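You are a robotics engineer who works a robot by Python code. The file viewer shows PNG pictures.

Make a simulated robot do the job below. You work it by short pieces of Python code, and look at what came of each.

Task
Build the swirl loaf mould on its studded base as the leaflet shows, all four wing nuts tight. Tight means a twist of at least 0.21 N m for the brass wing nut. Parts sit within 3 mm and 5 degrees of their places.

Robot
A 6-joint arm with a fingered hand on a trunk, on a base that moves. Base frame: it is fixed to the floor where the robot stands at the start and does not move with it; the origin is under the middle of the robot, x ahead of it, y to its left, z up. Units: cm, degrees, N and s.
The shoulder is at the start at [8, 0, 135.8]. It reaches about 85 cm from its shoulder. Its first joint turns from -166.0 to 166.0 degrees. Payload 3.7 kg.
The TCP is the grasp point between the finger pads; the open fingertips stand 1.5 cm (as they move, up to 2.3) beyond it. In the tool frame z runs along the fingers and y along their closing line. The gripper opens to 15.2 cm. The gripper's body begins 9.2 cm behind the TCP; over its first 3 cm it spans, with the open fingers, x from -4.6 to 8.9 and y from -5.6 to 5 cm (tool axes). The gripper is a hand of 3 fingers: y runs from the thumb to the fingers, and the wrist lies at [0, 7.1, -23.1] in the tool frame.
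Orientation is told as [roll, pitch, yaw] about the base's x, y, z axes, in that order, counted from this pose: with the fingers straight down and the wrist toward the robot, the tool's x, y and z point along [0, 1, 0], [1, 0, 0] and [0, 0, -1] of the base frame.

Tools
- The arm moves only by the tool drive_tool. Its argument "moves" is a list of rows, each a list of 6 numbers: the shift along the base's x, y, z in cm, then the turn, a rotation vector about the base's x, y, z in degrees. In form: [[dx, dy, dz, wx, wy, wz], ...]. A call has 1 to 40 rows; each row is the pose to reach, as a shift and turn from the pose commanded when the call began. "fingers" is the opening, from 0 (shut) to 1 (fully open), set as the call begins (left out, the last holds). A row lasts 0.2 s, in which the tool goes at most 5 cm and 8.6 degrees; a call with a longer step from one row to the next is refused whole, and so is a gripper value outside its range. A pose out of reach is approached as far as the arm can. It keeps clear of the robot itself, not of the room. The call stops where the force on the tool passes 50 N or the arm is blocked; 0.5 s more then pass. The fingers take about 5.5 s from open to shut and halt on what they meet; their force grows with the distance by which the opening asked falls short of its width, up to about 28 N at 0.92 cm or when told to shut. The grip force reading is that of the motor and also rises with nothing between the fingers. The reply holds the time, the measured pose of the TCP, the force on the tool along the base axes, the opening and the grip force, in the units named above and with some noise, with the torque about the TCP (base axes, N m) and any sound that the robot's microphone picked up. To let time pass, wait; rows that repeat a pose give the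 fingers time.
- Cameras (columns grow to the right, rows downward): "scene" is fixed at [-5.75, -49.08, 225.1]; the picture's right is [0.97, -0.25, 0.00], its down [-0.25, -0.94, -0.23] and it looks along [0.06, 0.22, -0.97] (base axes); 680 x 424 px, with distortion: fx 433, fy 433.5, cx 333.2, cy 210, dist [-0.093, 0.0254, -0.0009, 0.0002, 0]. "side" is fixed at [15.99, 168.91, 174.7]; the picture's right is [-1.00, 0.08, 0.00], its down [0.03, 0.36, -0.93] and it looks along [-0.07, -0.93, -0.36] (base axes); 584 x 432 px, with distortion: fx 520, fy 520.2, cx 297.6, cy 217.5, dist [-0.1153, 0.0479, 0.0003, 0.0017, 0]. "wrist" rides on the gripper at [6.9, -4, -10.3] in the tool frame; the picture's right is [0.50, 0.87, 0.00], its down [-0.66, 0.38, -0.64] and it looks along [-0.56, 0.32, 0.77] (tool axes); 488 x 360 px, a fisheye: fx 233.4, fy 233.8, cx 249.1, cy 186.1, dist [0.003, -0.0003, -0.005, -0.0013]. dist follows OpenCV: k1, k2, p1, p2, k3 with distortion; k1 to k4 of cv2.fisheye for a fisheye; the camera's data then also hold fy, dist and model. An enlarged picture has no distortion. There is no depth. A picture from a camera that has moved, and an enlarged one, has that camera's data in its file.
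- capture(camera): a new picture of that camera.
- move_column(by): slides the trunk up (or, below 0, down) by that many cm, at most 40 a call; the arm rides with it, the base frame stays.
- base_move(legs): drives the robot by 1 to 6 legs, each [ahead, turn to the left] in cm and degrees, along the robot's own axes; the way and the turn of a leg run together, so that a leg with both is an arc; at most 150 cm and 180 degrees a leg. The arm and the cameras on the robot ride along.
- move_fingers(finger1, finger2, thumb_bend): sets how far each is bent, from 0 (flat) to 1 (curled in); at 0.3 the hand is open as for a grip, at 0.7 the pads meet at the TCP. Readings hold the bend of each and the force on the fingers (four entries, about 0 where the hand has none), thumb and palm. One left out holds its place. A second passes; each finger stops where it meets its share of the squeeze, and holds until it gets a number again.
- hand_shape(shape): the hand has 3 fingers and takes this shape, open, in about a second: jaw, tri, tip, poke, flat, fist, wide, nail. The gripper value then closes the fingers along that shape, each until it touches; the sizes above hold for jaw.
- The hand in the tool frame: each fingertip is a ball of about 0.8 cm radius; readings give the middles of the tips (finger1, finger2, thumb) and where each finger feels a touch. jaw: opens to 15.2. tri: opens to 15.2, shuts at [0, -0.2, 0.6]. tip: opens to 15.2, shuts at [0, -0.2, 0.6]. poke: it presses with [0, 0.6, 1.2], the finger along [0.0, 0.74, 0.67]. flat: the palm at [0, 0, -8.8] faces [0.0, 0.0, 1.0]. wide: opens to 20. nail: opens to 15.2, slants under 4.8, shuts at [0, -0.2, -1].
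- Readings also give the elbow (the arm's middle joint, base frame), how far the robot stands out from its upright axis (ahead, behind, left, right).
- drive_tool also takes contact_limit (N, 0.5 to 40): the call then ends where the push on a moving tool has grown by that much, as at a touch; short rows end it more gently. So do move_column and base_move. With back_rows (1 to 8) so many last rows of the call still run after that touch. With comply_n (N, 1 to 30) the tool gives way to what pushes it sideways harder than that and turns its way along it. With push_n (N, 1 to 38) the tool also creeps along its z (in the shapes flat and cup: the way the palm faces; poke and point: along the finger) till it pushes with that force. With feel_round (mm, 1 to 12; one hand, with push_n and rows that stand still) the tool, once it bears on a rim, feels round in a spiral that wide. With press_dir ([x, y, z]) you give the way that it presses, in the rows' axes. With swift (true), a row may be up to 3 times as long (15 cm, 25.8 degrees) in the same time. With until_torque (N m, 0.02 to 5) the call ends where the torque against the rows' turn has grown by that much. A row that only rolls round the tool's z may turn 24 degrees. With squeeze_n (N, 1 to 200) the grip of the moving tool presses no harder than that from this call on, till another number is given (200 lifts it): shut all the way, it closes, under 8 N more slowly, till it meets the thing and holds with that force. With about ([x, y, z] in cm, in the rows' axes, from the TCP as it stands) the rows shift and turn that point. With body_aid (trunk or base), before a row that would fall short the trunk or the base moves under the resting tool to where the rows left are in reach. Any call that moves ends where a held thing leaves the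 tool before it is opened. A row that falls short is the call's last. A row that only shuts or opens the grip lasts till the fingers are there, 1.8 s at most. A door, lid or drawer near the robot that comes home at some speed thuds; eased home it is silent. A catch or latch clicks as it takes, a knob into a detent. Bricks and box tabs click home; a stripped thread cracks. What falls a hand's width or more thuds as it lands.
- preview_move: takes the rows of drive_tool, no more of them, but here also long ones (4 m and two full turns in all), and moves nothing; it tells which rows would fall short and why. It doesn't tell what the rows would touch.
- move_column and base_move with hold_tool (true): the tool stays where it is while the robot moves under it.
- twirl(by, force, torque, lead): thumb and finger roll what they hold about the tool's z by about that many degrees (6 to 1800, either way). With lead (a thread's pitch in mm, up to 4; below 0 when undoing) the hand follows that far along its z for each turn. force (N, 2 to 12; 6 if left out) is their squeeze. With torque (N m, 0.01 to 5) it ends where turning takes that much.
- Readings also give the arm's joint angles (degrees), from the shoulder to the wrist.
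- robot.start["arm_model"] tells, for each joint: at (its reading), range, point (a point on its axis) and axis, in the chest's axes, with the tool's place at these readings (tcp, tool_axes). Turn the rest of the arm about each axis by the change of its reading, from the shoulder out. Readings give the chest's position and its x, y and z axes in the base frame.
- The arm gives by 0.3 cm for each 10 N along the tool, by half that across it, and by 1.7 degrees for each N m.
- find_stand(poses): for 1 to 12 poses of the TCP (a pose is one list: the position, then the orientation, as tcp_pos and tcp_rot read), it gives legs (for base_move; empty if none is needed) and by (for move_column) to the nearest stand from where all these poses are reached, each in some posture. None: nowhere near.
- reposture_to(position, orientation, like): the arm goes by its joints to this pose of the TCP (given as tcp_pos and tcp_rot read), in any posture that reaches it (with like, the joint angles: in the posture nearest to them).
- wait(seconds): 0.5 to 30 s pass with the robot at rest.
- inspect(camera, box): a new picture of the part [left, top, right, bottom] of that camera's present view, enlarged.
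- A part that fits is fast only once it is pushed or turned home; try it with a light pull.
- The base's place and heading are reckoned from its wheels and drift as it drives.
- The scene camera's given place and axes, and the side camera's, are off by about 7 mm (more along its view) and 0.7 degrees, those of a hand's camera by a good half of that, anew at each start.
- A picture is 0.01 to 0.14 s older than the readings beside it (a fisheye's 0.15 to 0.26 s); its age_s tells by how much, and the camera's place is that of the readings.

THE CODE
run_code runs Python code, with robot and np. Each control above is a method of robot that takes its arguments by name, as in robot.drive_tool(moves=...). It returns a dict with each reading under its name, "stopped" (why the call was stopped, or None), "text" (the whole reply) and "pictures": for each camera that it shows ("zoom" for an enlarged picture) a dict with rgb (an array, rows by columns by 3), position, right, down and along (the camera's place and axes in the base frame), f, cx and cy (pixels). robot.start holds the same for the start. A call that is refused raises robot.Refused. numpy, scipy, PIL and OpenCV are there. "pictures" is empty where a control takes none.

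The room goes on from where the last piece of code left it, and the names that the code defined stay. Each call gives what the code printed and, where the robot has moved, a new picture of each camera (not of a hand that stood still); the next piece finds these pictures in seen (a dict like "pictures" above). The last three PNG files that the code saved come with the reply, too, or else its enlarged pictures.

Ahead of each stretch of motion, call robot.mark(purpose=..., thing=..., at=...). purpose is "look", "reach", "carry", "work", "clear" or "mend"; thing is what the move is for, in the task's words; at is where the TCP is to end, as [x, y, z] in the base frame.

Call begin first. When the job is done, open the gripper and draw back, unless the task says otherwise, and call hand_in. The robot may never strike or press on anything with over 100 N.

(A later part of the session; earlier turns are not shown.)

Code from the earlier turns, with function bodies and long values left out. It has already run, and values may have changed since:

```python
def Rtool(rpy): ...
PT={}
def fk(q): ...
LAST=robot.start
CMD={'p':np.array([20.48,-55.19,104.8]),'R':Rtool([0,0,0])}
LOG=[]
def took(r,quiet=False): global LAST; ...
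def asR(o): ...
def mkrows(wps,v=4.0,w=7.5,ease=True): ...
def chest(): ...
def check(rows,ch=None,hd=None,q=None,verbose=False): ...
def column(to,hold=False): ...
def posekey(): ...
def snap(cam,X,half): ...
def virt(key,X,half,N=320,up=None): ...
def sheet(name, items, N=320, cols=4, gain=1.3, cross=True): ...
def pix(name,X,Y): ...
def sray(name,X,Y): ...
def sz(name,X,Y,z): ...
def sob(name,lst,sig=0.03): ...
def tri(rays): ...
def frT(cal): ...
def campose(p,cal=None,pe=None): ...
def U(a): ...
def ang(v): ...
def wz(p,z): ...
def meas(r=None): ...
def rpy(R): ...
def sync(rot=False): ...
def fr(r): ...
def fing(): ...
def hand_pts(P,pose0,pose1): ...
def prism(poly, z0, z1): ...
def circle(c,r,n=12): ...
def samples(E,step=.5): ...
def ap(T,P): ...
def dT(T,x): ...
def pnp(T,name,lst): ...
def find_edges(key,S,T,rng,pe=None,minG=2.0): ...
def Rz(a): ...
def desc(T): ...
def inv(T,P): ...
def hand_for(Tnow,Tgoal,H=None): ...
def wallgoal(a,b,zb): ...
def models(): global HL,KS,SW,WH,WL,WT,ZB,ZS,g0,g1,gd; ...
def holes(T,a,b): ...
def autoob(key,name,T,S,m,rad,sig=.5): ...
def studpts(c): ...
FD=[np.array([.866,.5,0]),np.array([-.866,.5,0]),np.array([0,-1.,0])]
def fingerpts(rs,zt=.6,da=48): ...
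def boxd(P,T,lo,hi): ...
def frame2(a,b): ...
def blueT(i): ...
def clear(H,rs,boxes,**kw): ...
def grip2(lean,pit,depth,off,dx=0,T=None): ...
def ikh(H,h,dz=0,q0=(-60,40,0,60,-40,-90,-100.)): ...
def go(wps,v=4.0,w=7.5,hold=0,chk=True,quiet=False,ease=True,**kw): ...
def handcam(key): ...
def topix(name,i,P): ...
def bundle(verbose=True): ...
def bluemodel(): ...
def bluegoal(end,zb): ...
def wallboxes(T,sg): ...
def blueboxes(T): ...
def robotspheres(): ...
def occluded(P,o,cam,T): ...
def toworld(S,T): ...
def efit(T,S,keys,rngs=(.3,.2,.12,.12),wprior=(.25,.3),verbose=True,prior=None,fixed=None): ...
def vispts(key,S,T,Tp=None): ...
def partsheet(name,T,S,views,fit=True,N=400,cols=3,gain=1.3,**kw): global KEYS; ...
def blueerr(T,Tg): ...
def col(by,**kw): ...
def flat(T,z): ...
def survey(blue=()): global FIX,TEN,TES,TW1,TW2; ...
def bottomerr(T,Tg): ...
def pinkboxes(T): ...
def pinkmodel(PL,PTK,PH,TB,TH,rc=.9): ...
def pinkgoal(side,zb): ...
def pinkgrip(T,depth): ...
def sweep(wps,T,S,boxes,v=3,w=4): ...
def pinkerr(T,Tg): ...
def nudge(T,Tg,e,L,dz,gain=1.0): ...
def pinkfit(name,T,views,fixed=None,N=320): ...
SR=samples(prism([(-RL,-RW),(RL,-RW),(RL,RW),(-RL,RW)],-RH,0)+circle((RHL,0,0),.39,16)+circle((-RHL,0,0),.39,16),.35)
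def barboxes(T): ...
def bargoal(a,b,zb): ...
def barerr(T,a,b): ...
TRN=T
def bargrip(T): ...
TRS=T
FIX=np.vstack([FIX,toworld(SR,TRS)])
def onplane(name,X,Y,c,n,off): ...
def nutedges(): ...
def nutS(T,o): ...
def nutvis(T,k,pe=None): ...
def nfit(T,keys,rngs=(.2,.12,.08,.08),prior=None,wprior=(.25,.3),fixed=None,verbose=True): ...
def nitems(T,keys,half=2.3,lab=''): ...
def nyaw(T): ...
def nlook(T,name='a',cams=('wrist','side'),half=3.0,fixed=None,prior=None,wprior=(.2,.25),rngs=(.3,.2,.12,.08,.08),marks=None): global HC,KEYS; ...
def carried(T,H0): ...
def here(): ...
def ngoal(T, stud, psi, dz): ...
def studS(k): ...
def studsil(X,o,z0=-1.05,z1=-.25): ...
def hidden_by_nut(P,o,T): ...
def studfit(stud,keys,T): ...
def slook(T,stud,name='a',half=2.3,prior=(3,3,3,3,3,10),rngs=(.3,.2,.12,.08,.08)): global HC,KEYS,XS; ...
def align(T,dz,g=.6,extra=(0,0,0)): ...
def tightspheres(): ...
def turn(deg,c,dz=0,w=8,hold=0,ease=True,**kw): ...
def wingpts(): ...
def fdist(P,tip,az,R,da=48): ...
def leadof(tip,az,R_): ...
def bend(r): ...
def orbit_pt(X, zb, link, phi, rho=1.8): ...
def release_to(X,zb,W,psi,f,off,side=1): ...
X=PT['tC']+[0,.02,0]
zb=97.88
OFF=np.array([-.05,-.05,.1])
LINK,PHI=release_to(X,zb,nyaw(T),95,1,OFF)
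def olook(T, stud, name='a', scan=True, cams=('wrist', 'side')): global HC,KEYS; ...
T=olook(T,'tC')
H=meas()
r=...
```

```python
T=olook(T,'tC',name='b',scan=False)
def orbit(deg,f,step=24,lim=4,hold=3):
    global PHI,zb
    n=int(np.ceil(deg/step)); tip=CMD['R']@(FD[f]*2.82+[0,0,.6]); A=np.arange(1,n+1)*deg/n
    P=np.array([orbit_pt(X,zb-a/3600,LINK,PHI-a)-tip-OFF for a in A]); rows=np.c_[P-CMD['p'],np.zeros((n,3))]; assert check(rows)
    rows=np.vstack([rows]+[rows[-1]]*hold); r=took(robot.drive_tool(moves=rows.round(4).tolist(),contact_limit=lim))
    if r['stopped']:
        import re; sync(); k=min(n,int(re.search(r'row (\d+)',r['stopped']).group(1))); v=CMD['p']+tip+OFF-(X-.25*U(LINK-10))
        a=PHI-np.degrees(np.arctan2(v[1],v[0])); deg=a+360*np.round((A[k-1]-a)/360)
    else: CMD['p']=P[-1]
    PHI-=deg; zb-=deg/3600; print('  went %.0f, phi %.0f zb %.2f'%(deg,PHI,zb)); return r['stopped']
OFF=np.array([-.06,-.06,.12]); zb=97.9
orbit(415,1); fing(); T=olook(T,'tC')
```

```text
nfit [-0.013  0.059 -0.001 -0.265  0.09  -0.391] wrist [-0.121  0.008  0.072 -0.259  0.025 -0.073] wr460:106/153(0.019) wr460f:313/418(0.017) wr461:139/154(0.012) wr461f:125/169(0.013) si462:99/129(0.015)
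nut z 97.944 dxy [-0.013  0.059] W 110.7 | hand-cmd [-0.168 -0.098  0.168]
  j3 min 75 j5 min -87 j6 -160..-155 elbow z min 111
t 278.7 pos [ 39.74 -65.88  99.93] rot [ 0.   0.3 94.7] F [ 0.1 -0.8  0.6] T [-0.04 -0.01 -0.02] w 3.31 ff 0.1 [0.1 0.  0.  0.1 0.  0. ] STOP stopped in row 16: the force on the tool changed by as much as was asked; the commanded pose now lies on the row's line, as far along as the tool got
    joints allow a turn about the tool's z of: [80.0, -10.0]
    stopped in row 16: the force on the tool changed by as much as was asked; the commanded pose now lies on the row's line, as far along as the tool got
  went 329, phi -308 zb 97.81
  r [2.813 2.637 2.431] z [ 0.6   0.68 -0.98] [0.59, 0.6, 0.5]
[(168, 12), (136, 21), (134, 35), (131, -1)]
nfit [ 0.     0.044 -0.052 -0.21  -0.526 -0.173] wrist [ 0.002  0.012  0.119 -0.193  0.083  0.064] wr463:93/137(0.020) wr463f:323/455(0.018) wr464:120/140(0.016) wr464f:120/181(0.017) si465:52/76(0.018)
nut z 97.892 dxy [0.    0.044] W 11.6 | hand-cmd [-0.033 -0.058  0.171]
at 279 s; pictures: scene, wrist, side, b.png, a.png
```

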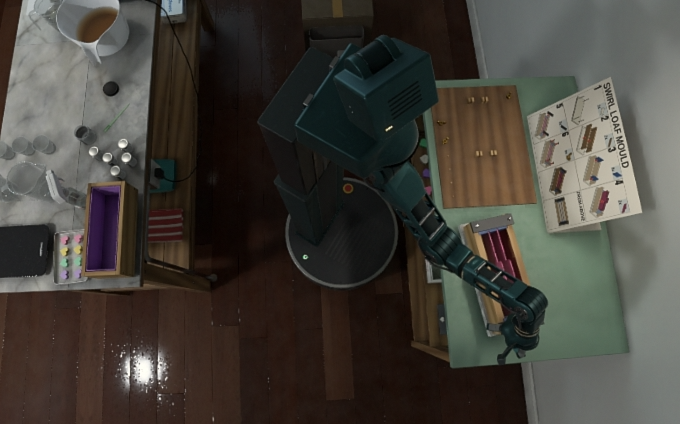

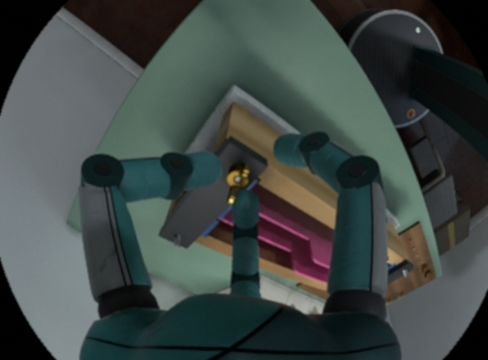

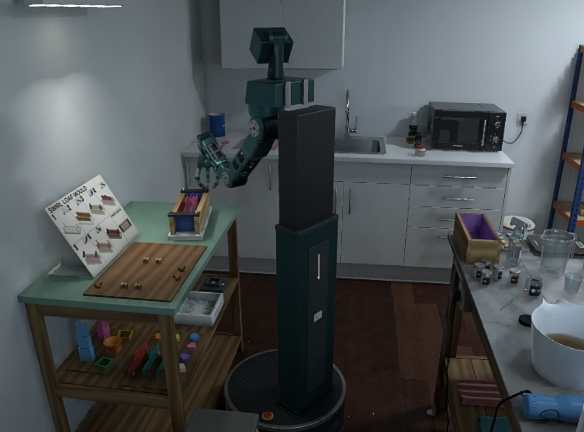

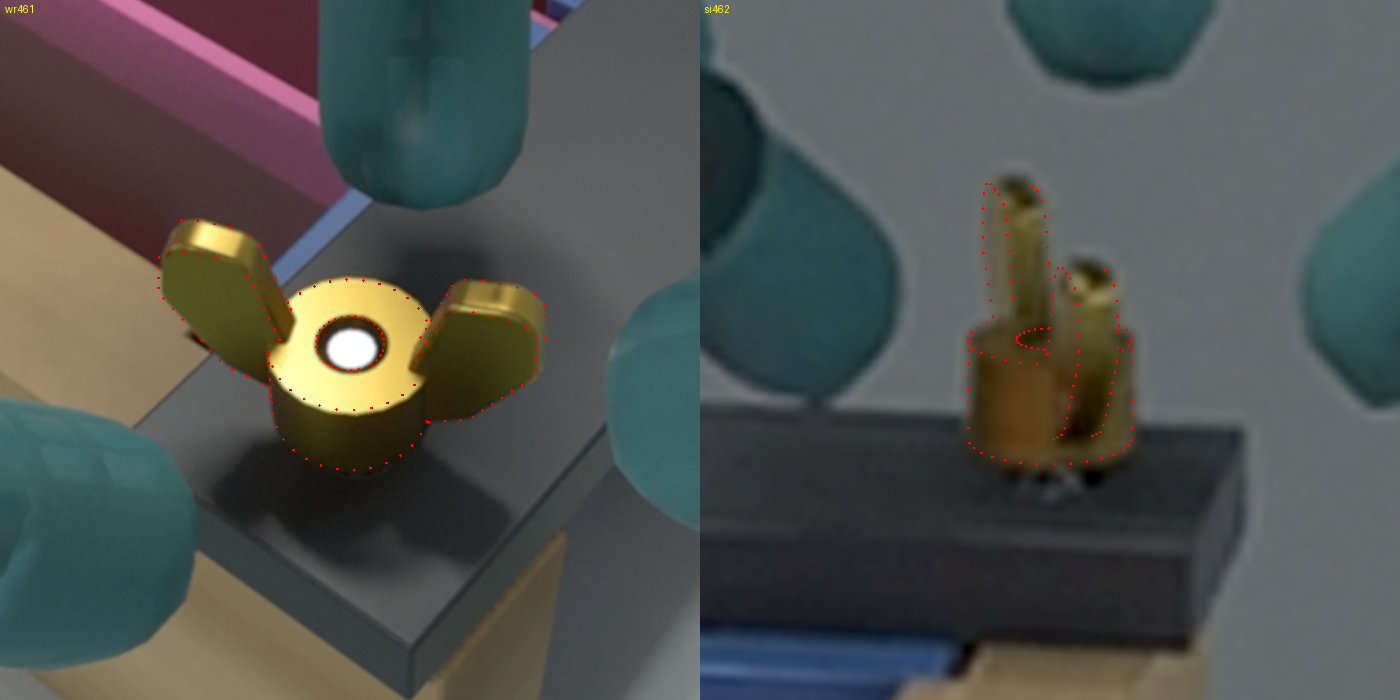

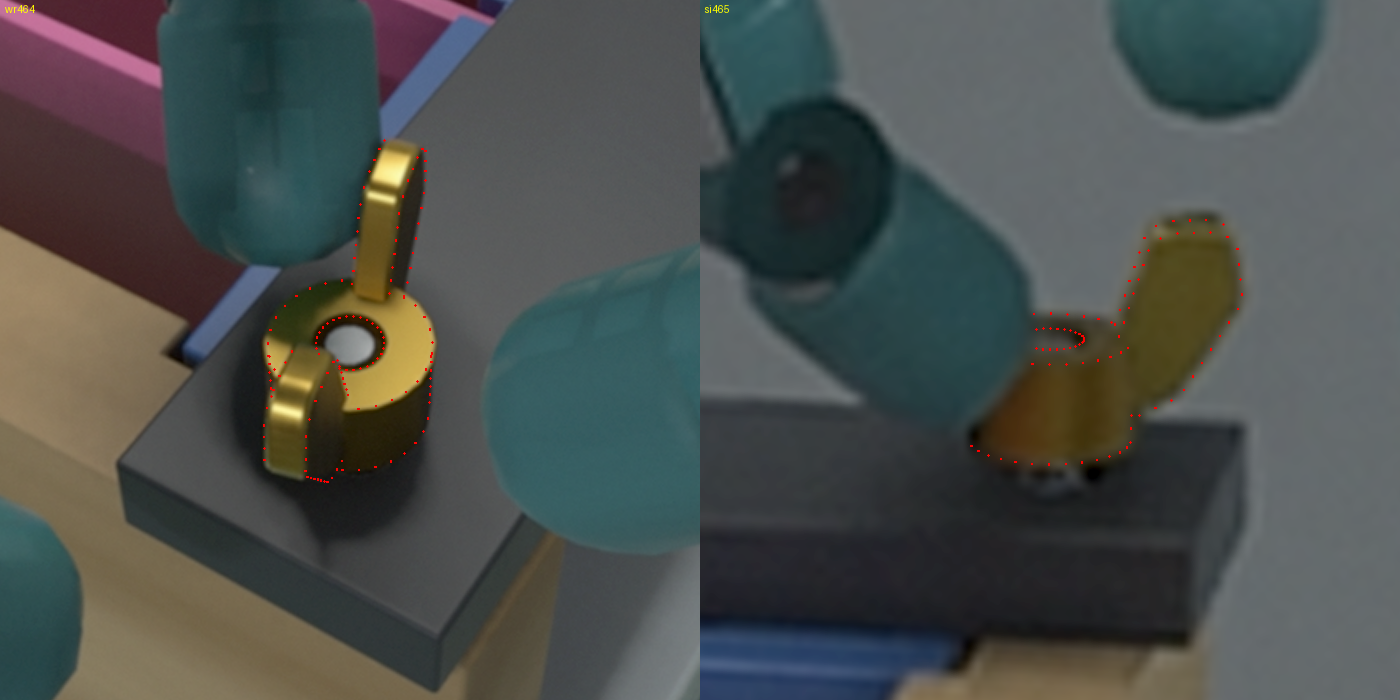

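```python
def tipinfo(T):
    for t in np.array(LAST['fingertips']):
        w=ap(HC,t)-T[0]; print('  rho %.2f phi %.0f h %.2f'%(np.hypot(*w[:2]),np.degrees(np.arctan2(w[1],w[0])),w[2]),'nut frame',inv(T,ap(HC,t)))
tipinfo(T); print(LAST['fingertips'])
sheet('c',[('',k,np.r_[PT['tC'][:2],98.3],1.3) for k in('wr451','wr454','wr461','wr464','si452','si455','si462','si465')],N=400,cols=4,gain=1.5)
```

```text
rho 4.02 phi 166 h 1.59 nut frame [-3.62   1.701  1.632]
  rho 1.49 phi 56 h 1.50 nut frame [1.073 1.032 1.501]
  rho 2.87 phi -112 h 3.19 nut frame [-1.582 -2.395  3.192]
[[2.44, 1.4, 0.6], [-2.3, 1.29, 0.68], [-0.05, -2.43, -0.98]]
at 279 s; pictures: c.png
```

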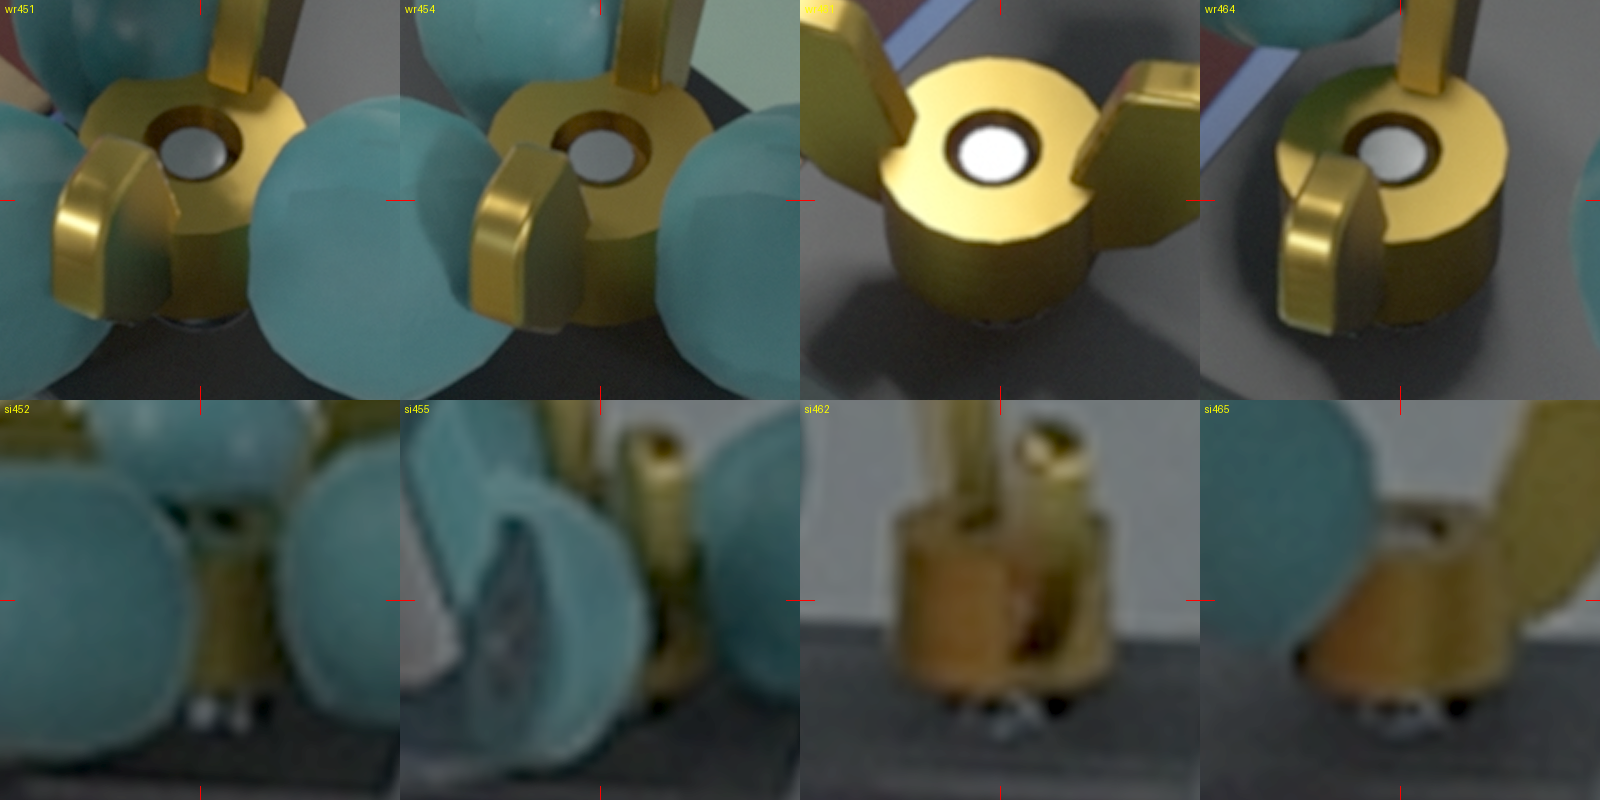

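```python
def orbit_pt(X,zb,link,phi,rho=1.88):
    return np.r_[(X+rho*U(phi)-.12*U(link-10))[:2],zb+1.85-.13*np.cos(np.radians(link-10-phi))]
zb=97.86
orbit(50,1,step=7,lim=5); fing(); T=olook(T,'tC'); tipinfo(T)
```

```text
j3 min 78 j5 min -86 j6 -156..-155 elbow z min 112
t 281.1 pos [ 40.63 -67.28 100.18] rot [ 0.   0.2 94.7] F [0.4 1.8 0.3] T [0.02 0.   0.02] w 3.31 ff 1.1 [0.  1.9 0.  0.  0.  0.1]  
    mean force: [0.45, 1.78, 0.65]
    touch: [-, [-2.07, 0.98, 0.66], -]
    joints allow a turn about the tool's z of: [80.0, -10.0]
  went 50, phi -358 zb 97.85
  r [2.813 2.885 2.431] z [ 0.6   0.58 -0.98] [0.59, 0.59, 0.5]
[(209, 156), (199, 155), (160, 0), (158, 166)]
nfit [-0.011  0.048  0.016  0.104  0.061 -0.097] wrist [-0.102  0.076  0.111 -0.315  0.046 -0.125] wr466:94/143(0.019) wr466f:323/414(0.014) wr467:120/145(0.015) wr467f:135/179(0.009) si468:77/117(0.023)
nut z 97.909 dxy [-0.011  0.048] W 156.0 | hand-cmd [-0.012 -0.059  0.209]
  rho 3.06 phi -172 h 1.75 nut frame [2.599 1.615 1.749]
  rho 1.86 phi 2 h 1.76 nut frame [-1.666 -0.818  1.766]
  rho 4.03 phi -93 h 3.35 nut frame [-1.417  3.771  3.358]
at 281 s; pictures: scene, wrist, side, a.png
```

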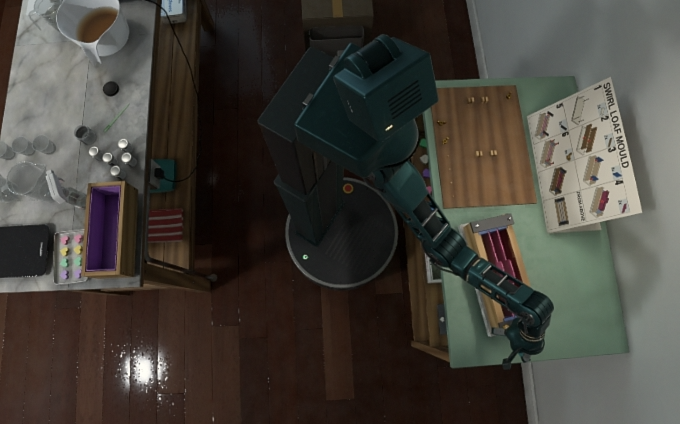

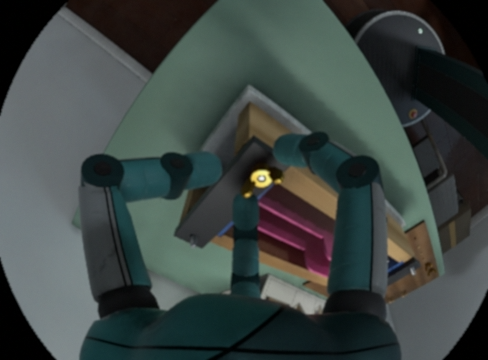

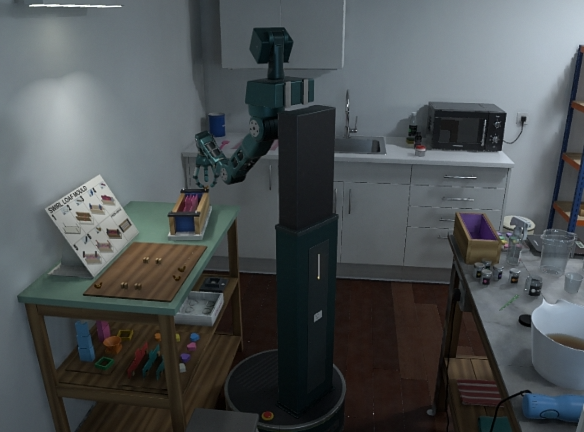

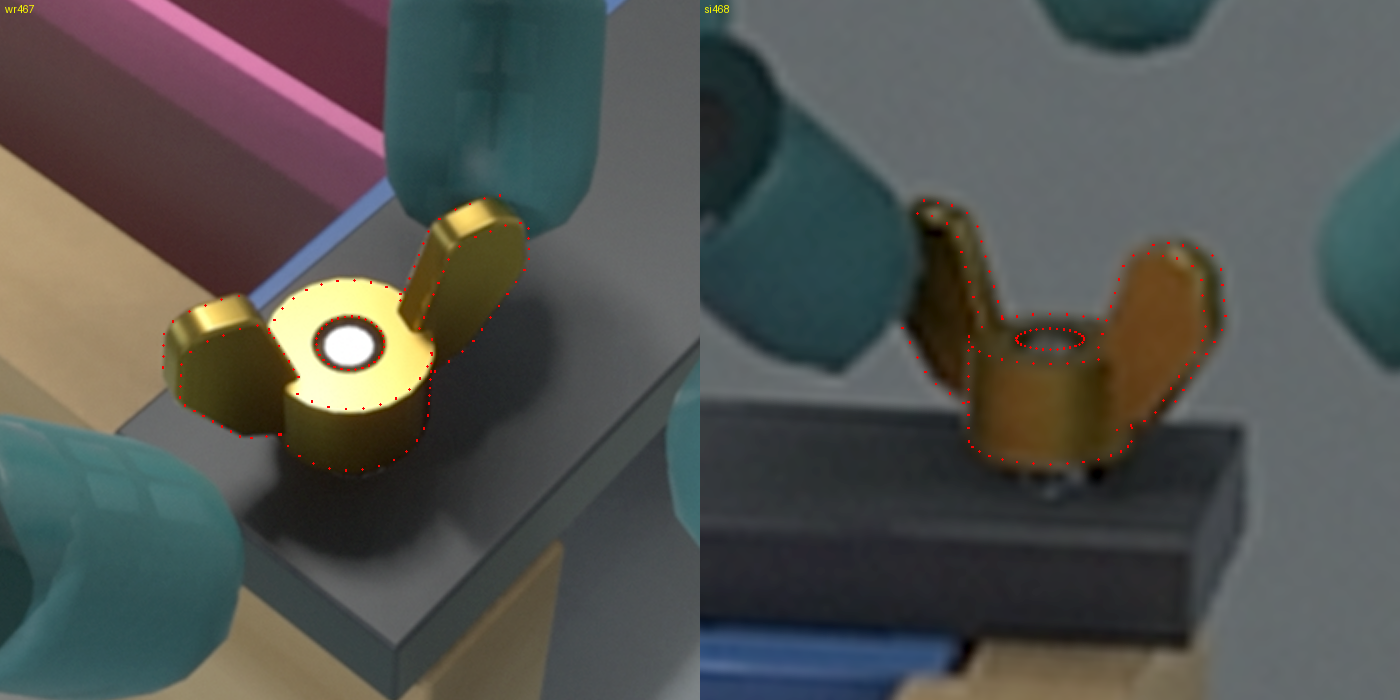

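```python
def orbit_pt(X,zb,link,phi,rho=1.84):
    return np.r_[(X+rho*U(phi)-.13*U(link-10))[:2],zb+1.85-.17*np.cos(np.radians(link-10-phi))]
orbit(360,1,step=14,lim=7); fing(); T=olook(T,'tC'); tipinfo(T)
```

```text
j3 min 75 j5 min -87 j6 -159..-155 elbow z min 111
t 287.1 pos [ 40.6 -67.1  99.8] rot [ 0.   0.2 94.7] F [ 0.5  2.2 -0.1] T [0.03 0.03 0.02] w 3.31 ff 1.3 [0.  1.9 0.  0.  0.1 0.1]  
    mean force: [0.41, 1.65, 0.23]
    touch: [-, [-2.1, 0.91, 0.56], -]
    joints allow a turn about the tool's z of: [80.0, -10.0]
  went 360, phi -718 zb 97.75
  r [2.813 2.885 2.431] z [ 0.6   0.58 -0.98] [0.59, 0.59, 0.5]
[(205, 154), (204, 155), (147, 1), (145, 164)]
nfit [-0.005  0.048 -0.115 -0.173  0.015  0.289] wrist [-0.117 -0.036  0.095 -0.146  0.11  -0.084] wr469:104/142(0.019) wr469f:333/427(0.015) wr470:122/143(0.016) wr470f:137/186(0.012) si471:93/123(0.014)
nut z 97.793 dxy [-0.005  0.048] W 154.1 | hand-cmd [-0.017 -0.018  0.127]
  rho 3.11 phi -173 h 1.65 nut frame [2.607 1.704 1.647]
  rho 1.80 phi 3 h 1.66 nut frame [-1.573 -0.874  1.66 ]
  rho 4.00 phi -94 h 3.25 nut frame [-1.486  3.727  3.235]
at 287 s; pictures: scene, wrist, side, a.png
```

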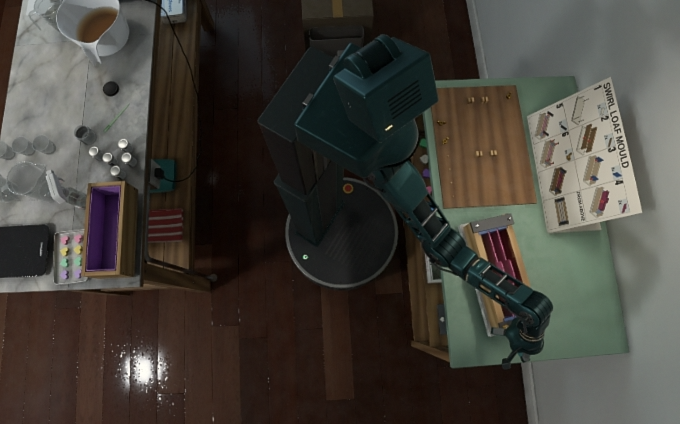

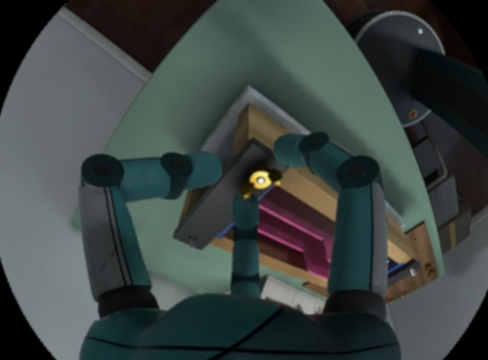

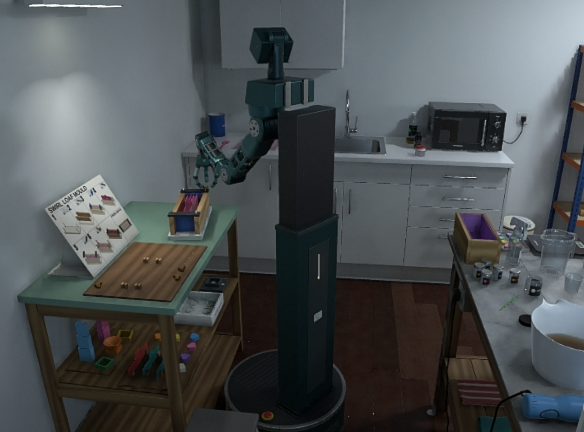

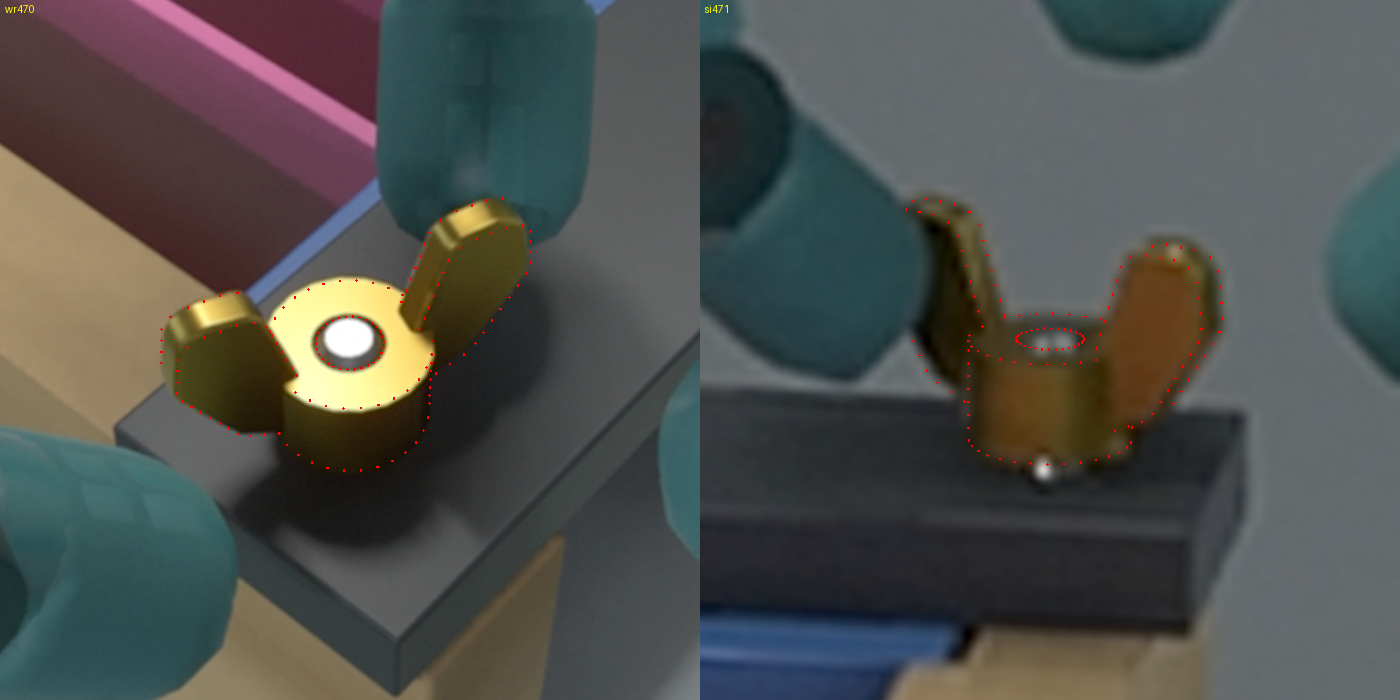

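```python
s=orbit(420,1,step=14,lim=7,hold=0)
if not s: s=orbit(330,1,step=9,lim=7,hold=3)
fing(); T=olook((T[0]-[0,0,.17],T[1]),'tC'); tipinfo(T)
```

```text
j3 min 75 j5 min -87 j6 -159..-155 elbow z min 111
t 293.6 pos [ 39.76 -68.83 100.07] rot [ 0.   0.3 94.6] F [ 1.7 -0.4  0. ] T [ 0.04  0.01 -0.02] w 3.31 ff 1.2 [0.1 1.9 0.1 0.  0.  0. ]  
    touch: [-, [-2.0, 1.76, 0.66], -]
    joints allow a turn about the tool's z of: [80.0, -10.0]
  went 420, phi -1138 zb 97.63
  j3 min 75 j5 min -87 j6 -159..-155 elbow z min 111
t 298.6 pos [ 37.45 -65.47 100.08] rot [-0.1  0.1 94.8] F [-3.5  2.1  2.6] T [ 0.05 -0.04  0.11] w 3.31 ff 2.2 [0.  4.7 0.  0.  0.  0. ] STOP stopped in row 22: the force on the tool changed by as much as was asked; the commanded pose now lies on the row's line, as far along as the tool got
    touch: [-, [-2.71, 0.91, 0.6], -]
    joints allow a turn about the tool's z of: [70.0, -10.0]
    stopped in row 22: the force on the tool changed by as much as was asked; the commanded pose now lies on the row's line, as far along as the tool got
  went 181, phi -1318 zb 97.58
  r [2.813 2.211 2.431] z [ 0.6   0.39 -0.98] [0.59, 0.63, 0.5]
[(160, 123), (160, 123), (127, 95), (116, 108)]
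nfit [-0.015  0.042 -0.005 -0.041 -0.188 -0.042] wrist [ 0.046 -0.017  0.149 -0.121  0.157 -0.038] wr472:86/119(0.020) wr472f:379/467(0.016) wr473:108/121(0.018) wr473f:125/162(0.019) si474:62/84(0.014)
nut z 97.618 dxy [-0.015  0.042] W 123.1 | hand-cmd [ 0.02  -0.159  0.157]
  rho 6.30 phi 168 h 1.98 nut frame [4.419 4.479 2.001]
  rho 2.27 phi 143 h 2.19 nut frame [2.127 0.782 2.192]
  rho 4.10 phi -145 h 3.57 nut frame [-0.134  4.091  3.576]
at 299 s; pictures: scene, wrist, side, a.png
```

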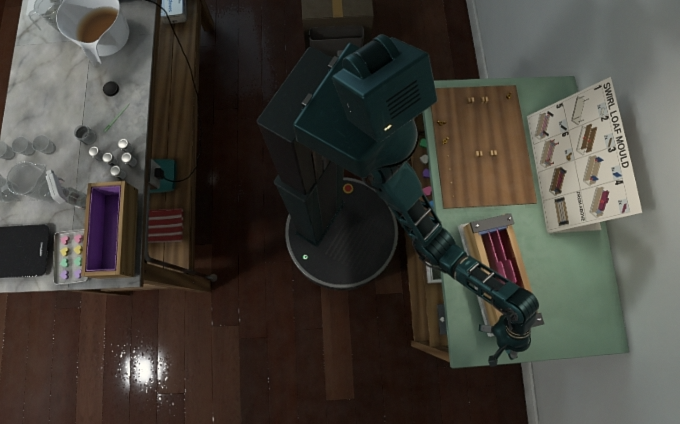

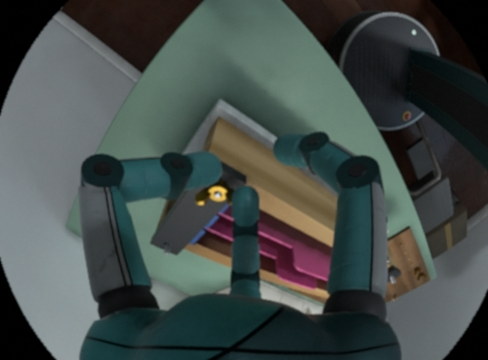

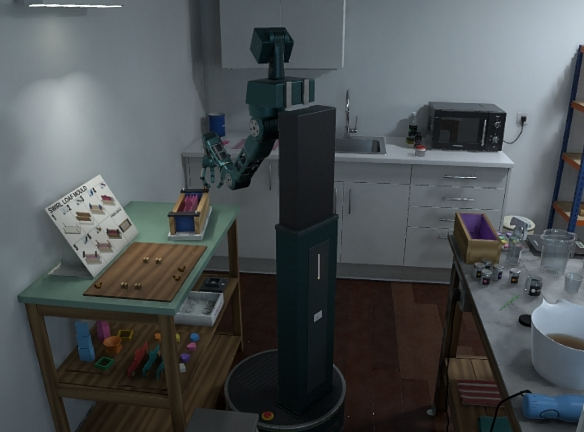

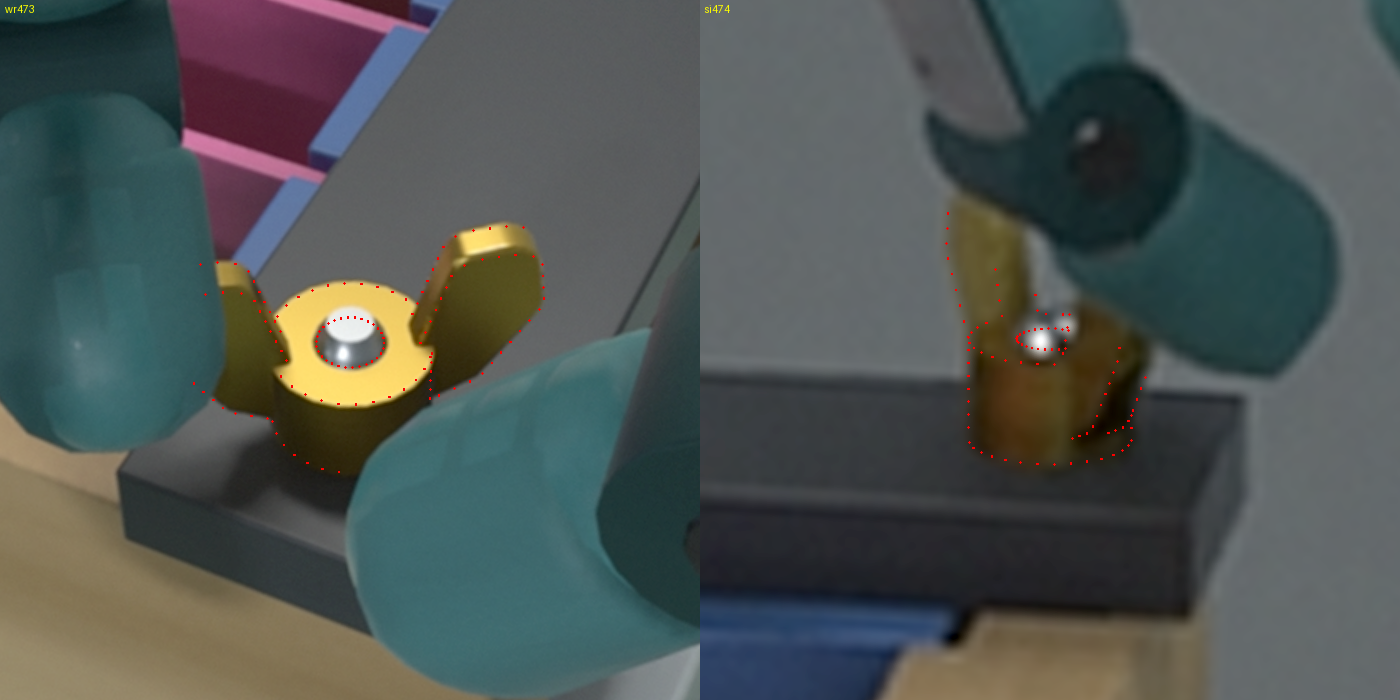

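```python
print(LAST['fingertips'],[round(np.cross(d,a)[2],2) for d,a in zip(FD,np.array(LAST['fingertips']))])
W=nyaw(T)%180; psi=W-30; single=psi-60
X=T[0].copy(); G=X-.22*U(single)-OFF; G[2]=T[0][2]+1.9+1.6+.3-OFF[2]
p=CMD['p']; go([(p+[-.3,-.1,1.1],None),(G,psi)],v=1.3,hold=2,fingers=fr(2.3)); fing(); print(LAST['shape'])
T=olook(T,'tC',scan=False); tipinfo(T)
```

```text
[[2.44, 1.4, 0.6], [-1.9, 1.13, 0.39], [-0.05, -2.43, -0.98]] [np.float64(-0.01), np.float64(-0.03), np.float64(-0.05)]
  j3 min 81 j5 min -89 j6 -159..-153 elbow z min 111
t 300.6 pos [ 41.24 -65.95 101.23] rot [ 0.1  0.  92.8] F [-0.5  0.1  0.5] T [ 0.   -0.02 -0.02] w 2.91 ff 0.1 [0.  0.  0.  0.1 0.  0. ]  
    mean force: [-0.04, 0.21, -0.57]
    joints allow a turn about the tool's z of: [90.0, -20.0]
  dev [ 0.316 -0.299 -0.08 ] [ 0.011  0.079 -0.259]
  r [2.327 2.303 2.41 ] z [-1.   -1.04 -1.02] [0.68, 0.68, 0.54]
nail
nfit [ -0.012   0.059  -0.003  -0.258  -0.242 -10.235] wrist [ 0.064 -0.026  0.175 -0.17  -0.008 -0.057] wr475:97/134(0.018) wr475f:366/471(0.016) wr476:126/139(0.017) wr476f:138/193(0.015) si477:96/118(0.016)
nut z 97.615 dxy [-0.012  0.059] W 112.8 | hand-cmd [ 0.215 -0.34   0.002]
  rho 2.08 phi 161 h 4.69 nut frame [1.361 1.538 4.698]
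  rho 2.21 phi 19 h 4.72 nut frame [-0.165 -2.216  4.714]
  rho 2.83 phi -86 h 4.71 nut frame [-2.708  0.899  4.696]
at 301 s; pictures: scene, wrist, side, a.png
```

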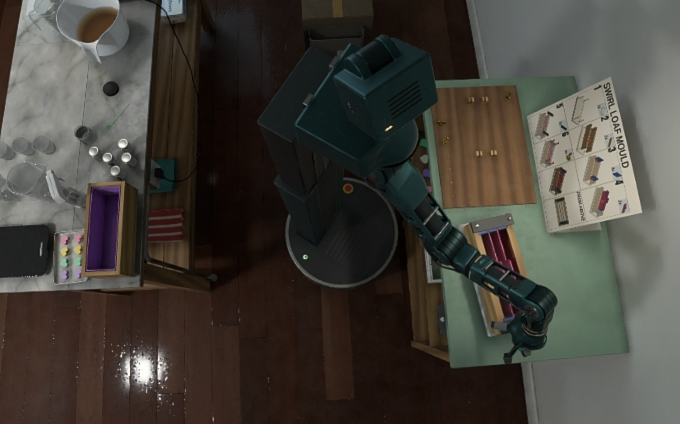

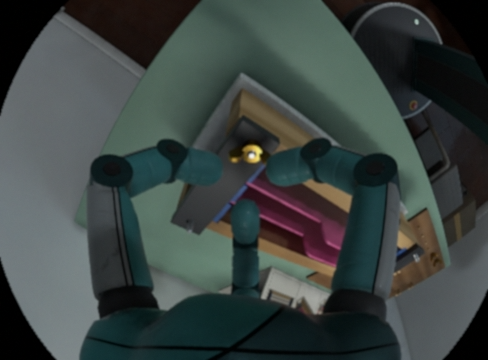

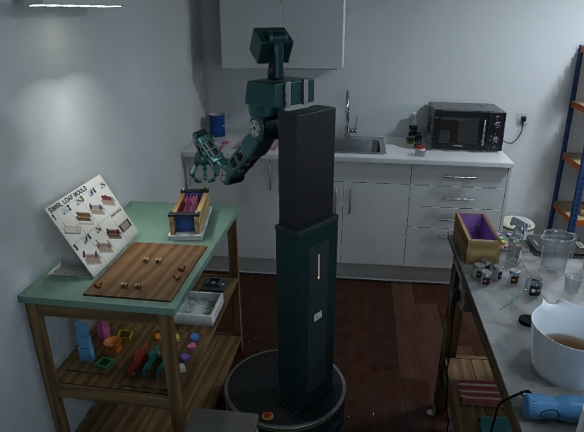

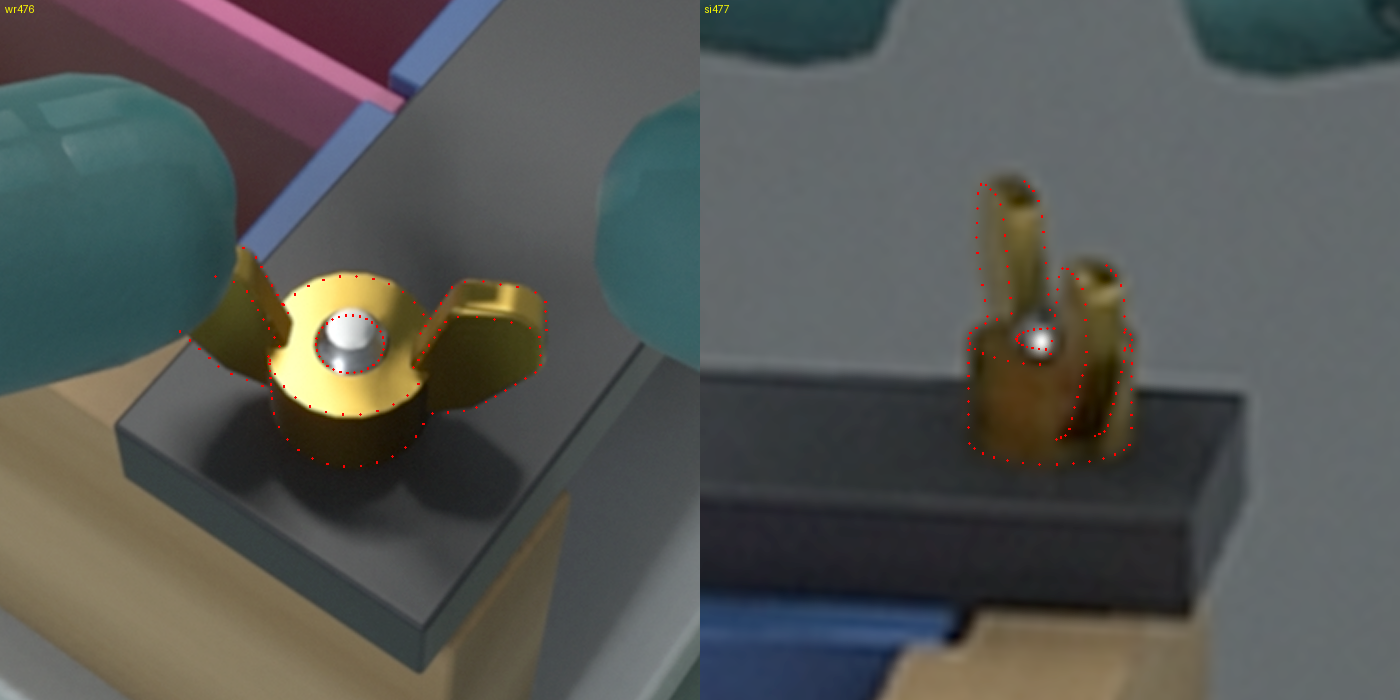

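```python
print(desc(TRS),desc(TRN))
c=np.r_[T[0][:2],97.7]
sheet('c',[('','side',c,1.3),('','wrist',c,1.3)],N=650,cols=2,gain=2.4,cross=False)
Tb=partsheet('b',TRS,SR,[('side',inv(TRS,c),5),('wrist',inv(TRS,c),5)],rngs=(.15,.1,.08),prior=[.1,.1,.1,.01,.01,.5],fixed=FIX[:-len(SR)],N=600)
```

```text
pos [ 46.281 -65.989  97.617] roll 0.28 pitch 0.25 yaw -2.61 pos [ 47.573 -35.261  97.534] roll 0.45 pitch -0.22 yaw -2.01
efit [-0.072 -0.043 -0.081  0.    -0.003  0.398] wrist [ 0.018 -0.076 -0.026 -0.24  -0.054  0.326] si480:80/110(0.019) wr481:95/117(0.020) wr481f:103/144(0.017)
pos [ 46.208 -66.032  97.535] roll 0.28 pitch 0.25 yaw -2.21
at 301 s; pictures: c.png, b.png
```

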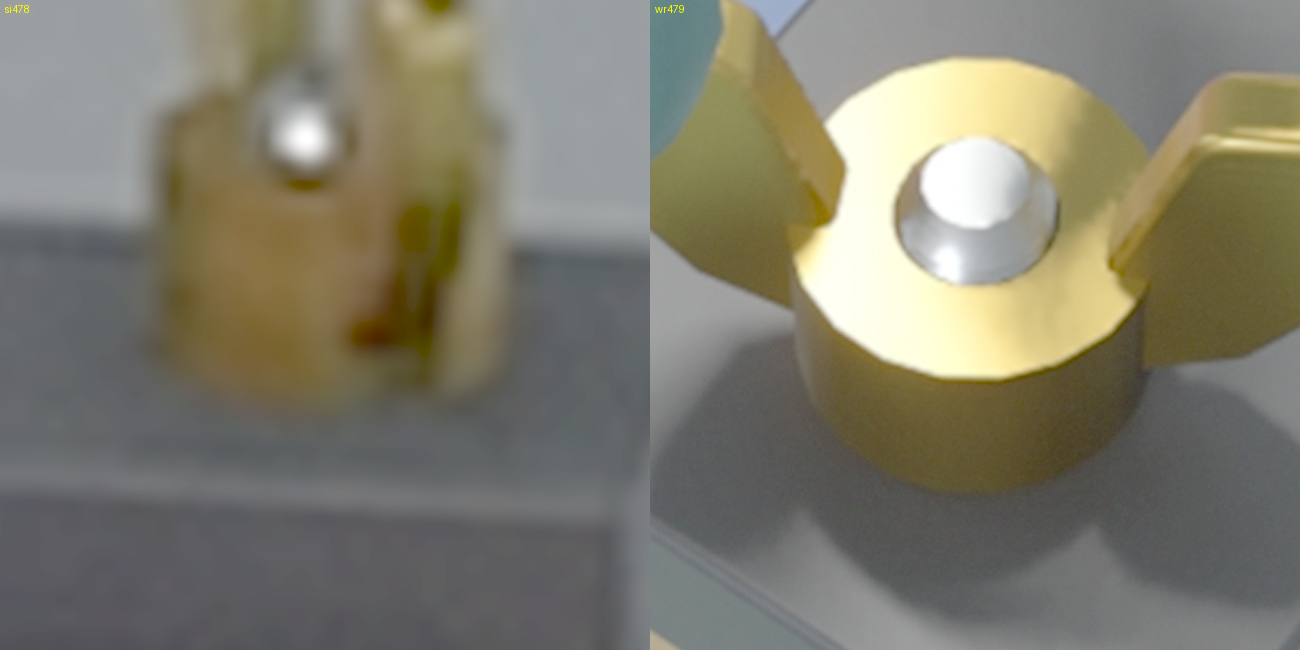

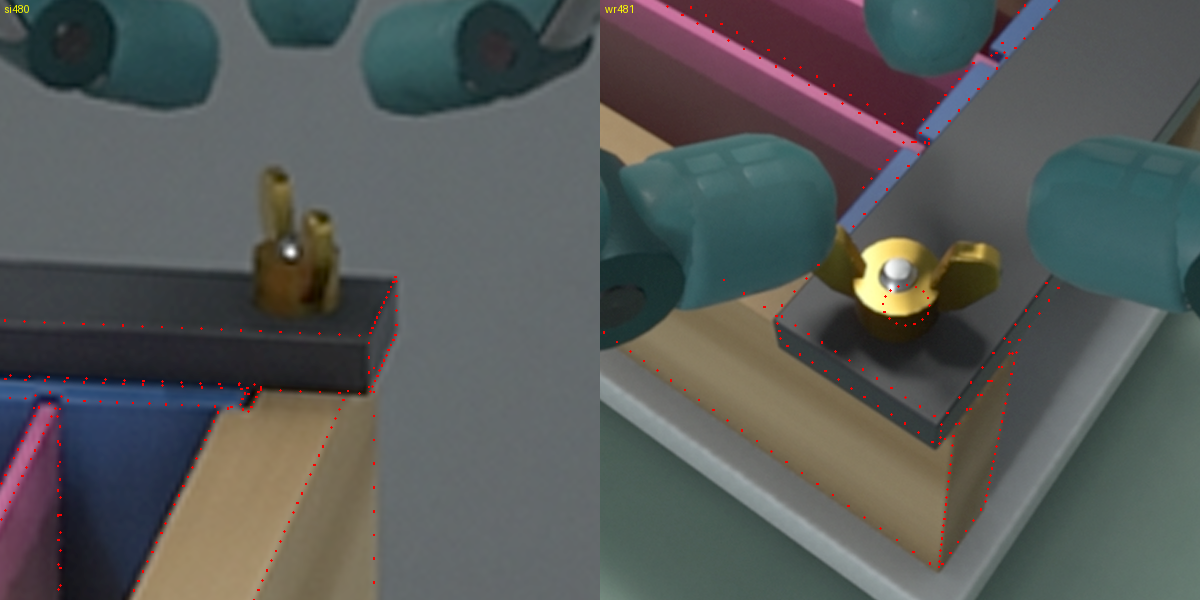

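```python
W=nyaw(T)%180; psi=W-30; single=psi-60
X=T[0].copy(); OFF=np.array([0,-.12,.12]); G=X-.22*U(single)-OFF; G[2]=97.36
go([(G+[0,0,2.4],psi),(G,psi)],v=1.0,contact_limit=2.5,hold=3)
T=olook(T,'tC',scan=False); tipinfo(T); print(inv(HC,T[0]))
```

```text
j3 min 77 j5 min -88 j6 -149..-142 elbow z min 112
t 303.0 pos [ 41.07 -66.16  97.29] rot [ 0.4  0.  82.9] F [-0.3  0.5  0.3] T [ 0.   -0.01 -0.01] w 2.93 ff 0.0 [0.  0.8 0.  0.  0.  0. ] STOP stopped in row 7: the force on the tool changed by as much as was asked; the commanded pose now lies on the row's line, as far along as the tool got
    mean force: [-0.39, -0.07, 2.3]
    touch: [-, [-1.98, 1.03, -0.2], -]
    joints allow a turn about the tool's z of: [70.0, -30.0]
    stopped in row 7: the force on the tool changed by as much as was asked; the commanded pose now lies on the row's line, as far along as the tool got
  dev [ 0.247 -0.508 -0.065] [0.134 0.41  0.039]
  synced
nfit [-0.02   0.083  0.018 -0.321 -0.074 -0.14 ] wrist [-0.135  0.073  0.153 -0.227 -0.072 -0.174] wr482:91/133(0.024) wr482f:268/408(0.019) wr483:123/142(0.016) wr483f:204/239(0.010) si484:84/117(0.018)
nut z 97.633 dxy [-0.02   0.083] W 112.7 | hand-cmd [-0.115  0.062  0.164]
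  rho 2.14 phi 152 h 0.83 nut frame [1.646 1.361 0.842]
  rho 2.14 phi 9 h 0.85 nut frame [-0.495 -2.079  0.852]
  rho 2.85 phi -97 h 0.85 nut frame [-2.471  1.423  0.835]
[-0.007  0.439 -0.175]
at 303 s; pictures: scene, wrist, side, a.png
```

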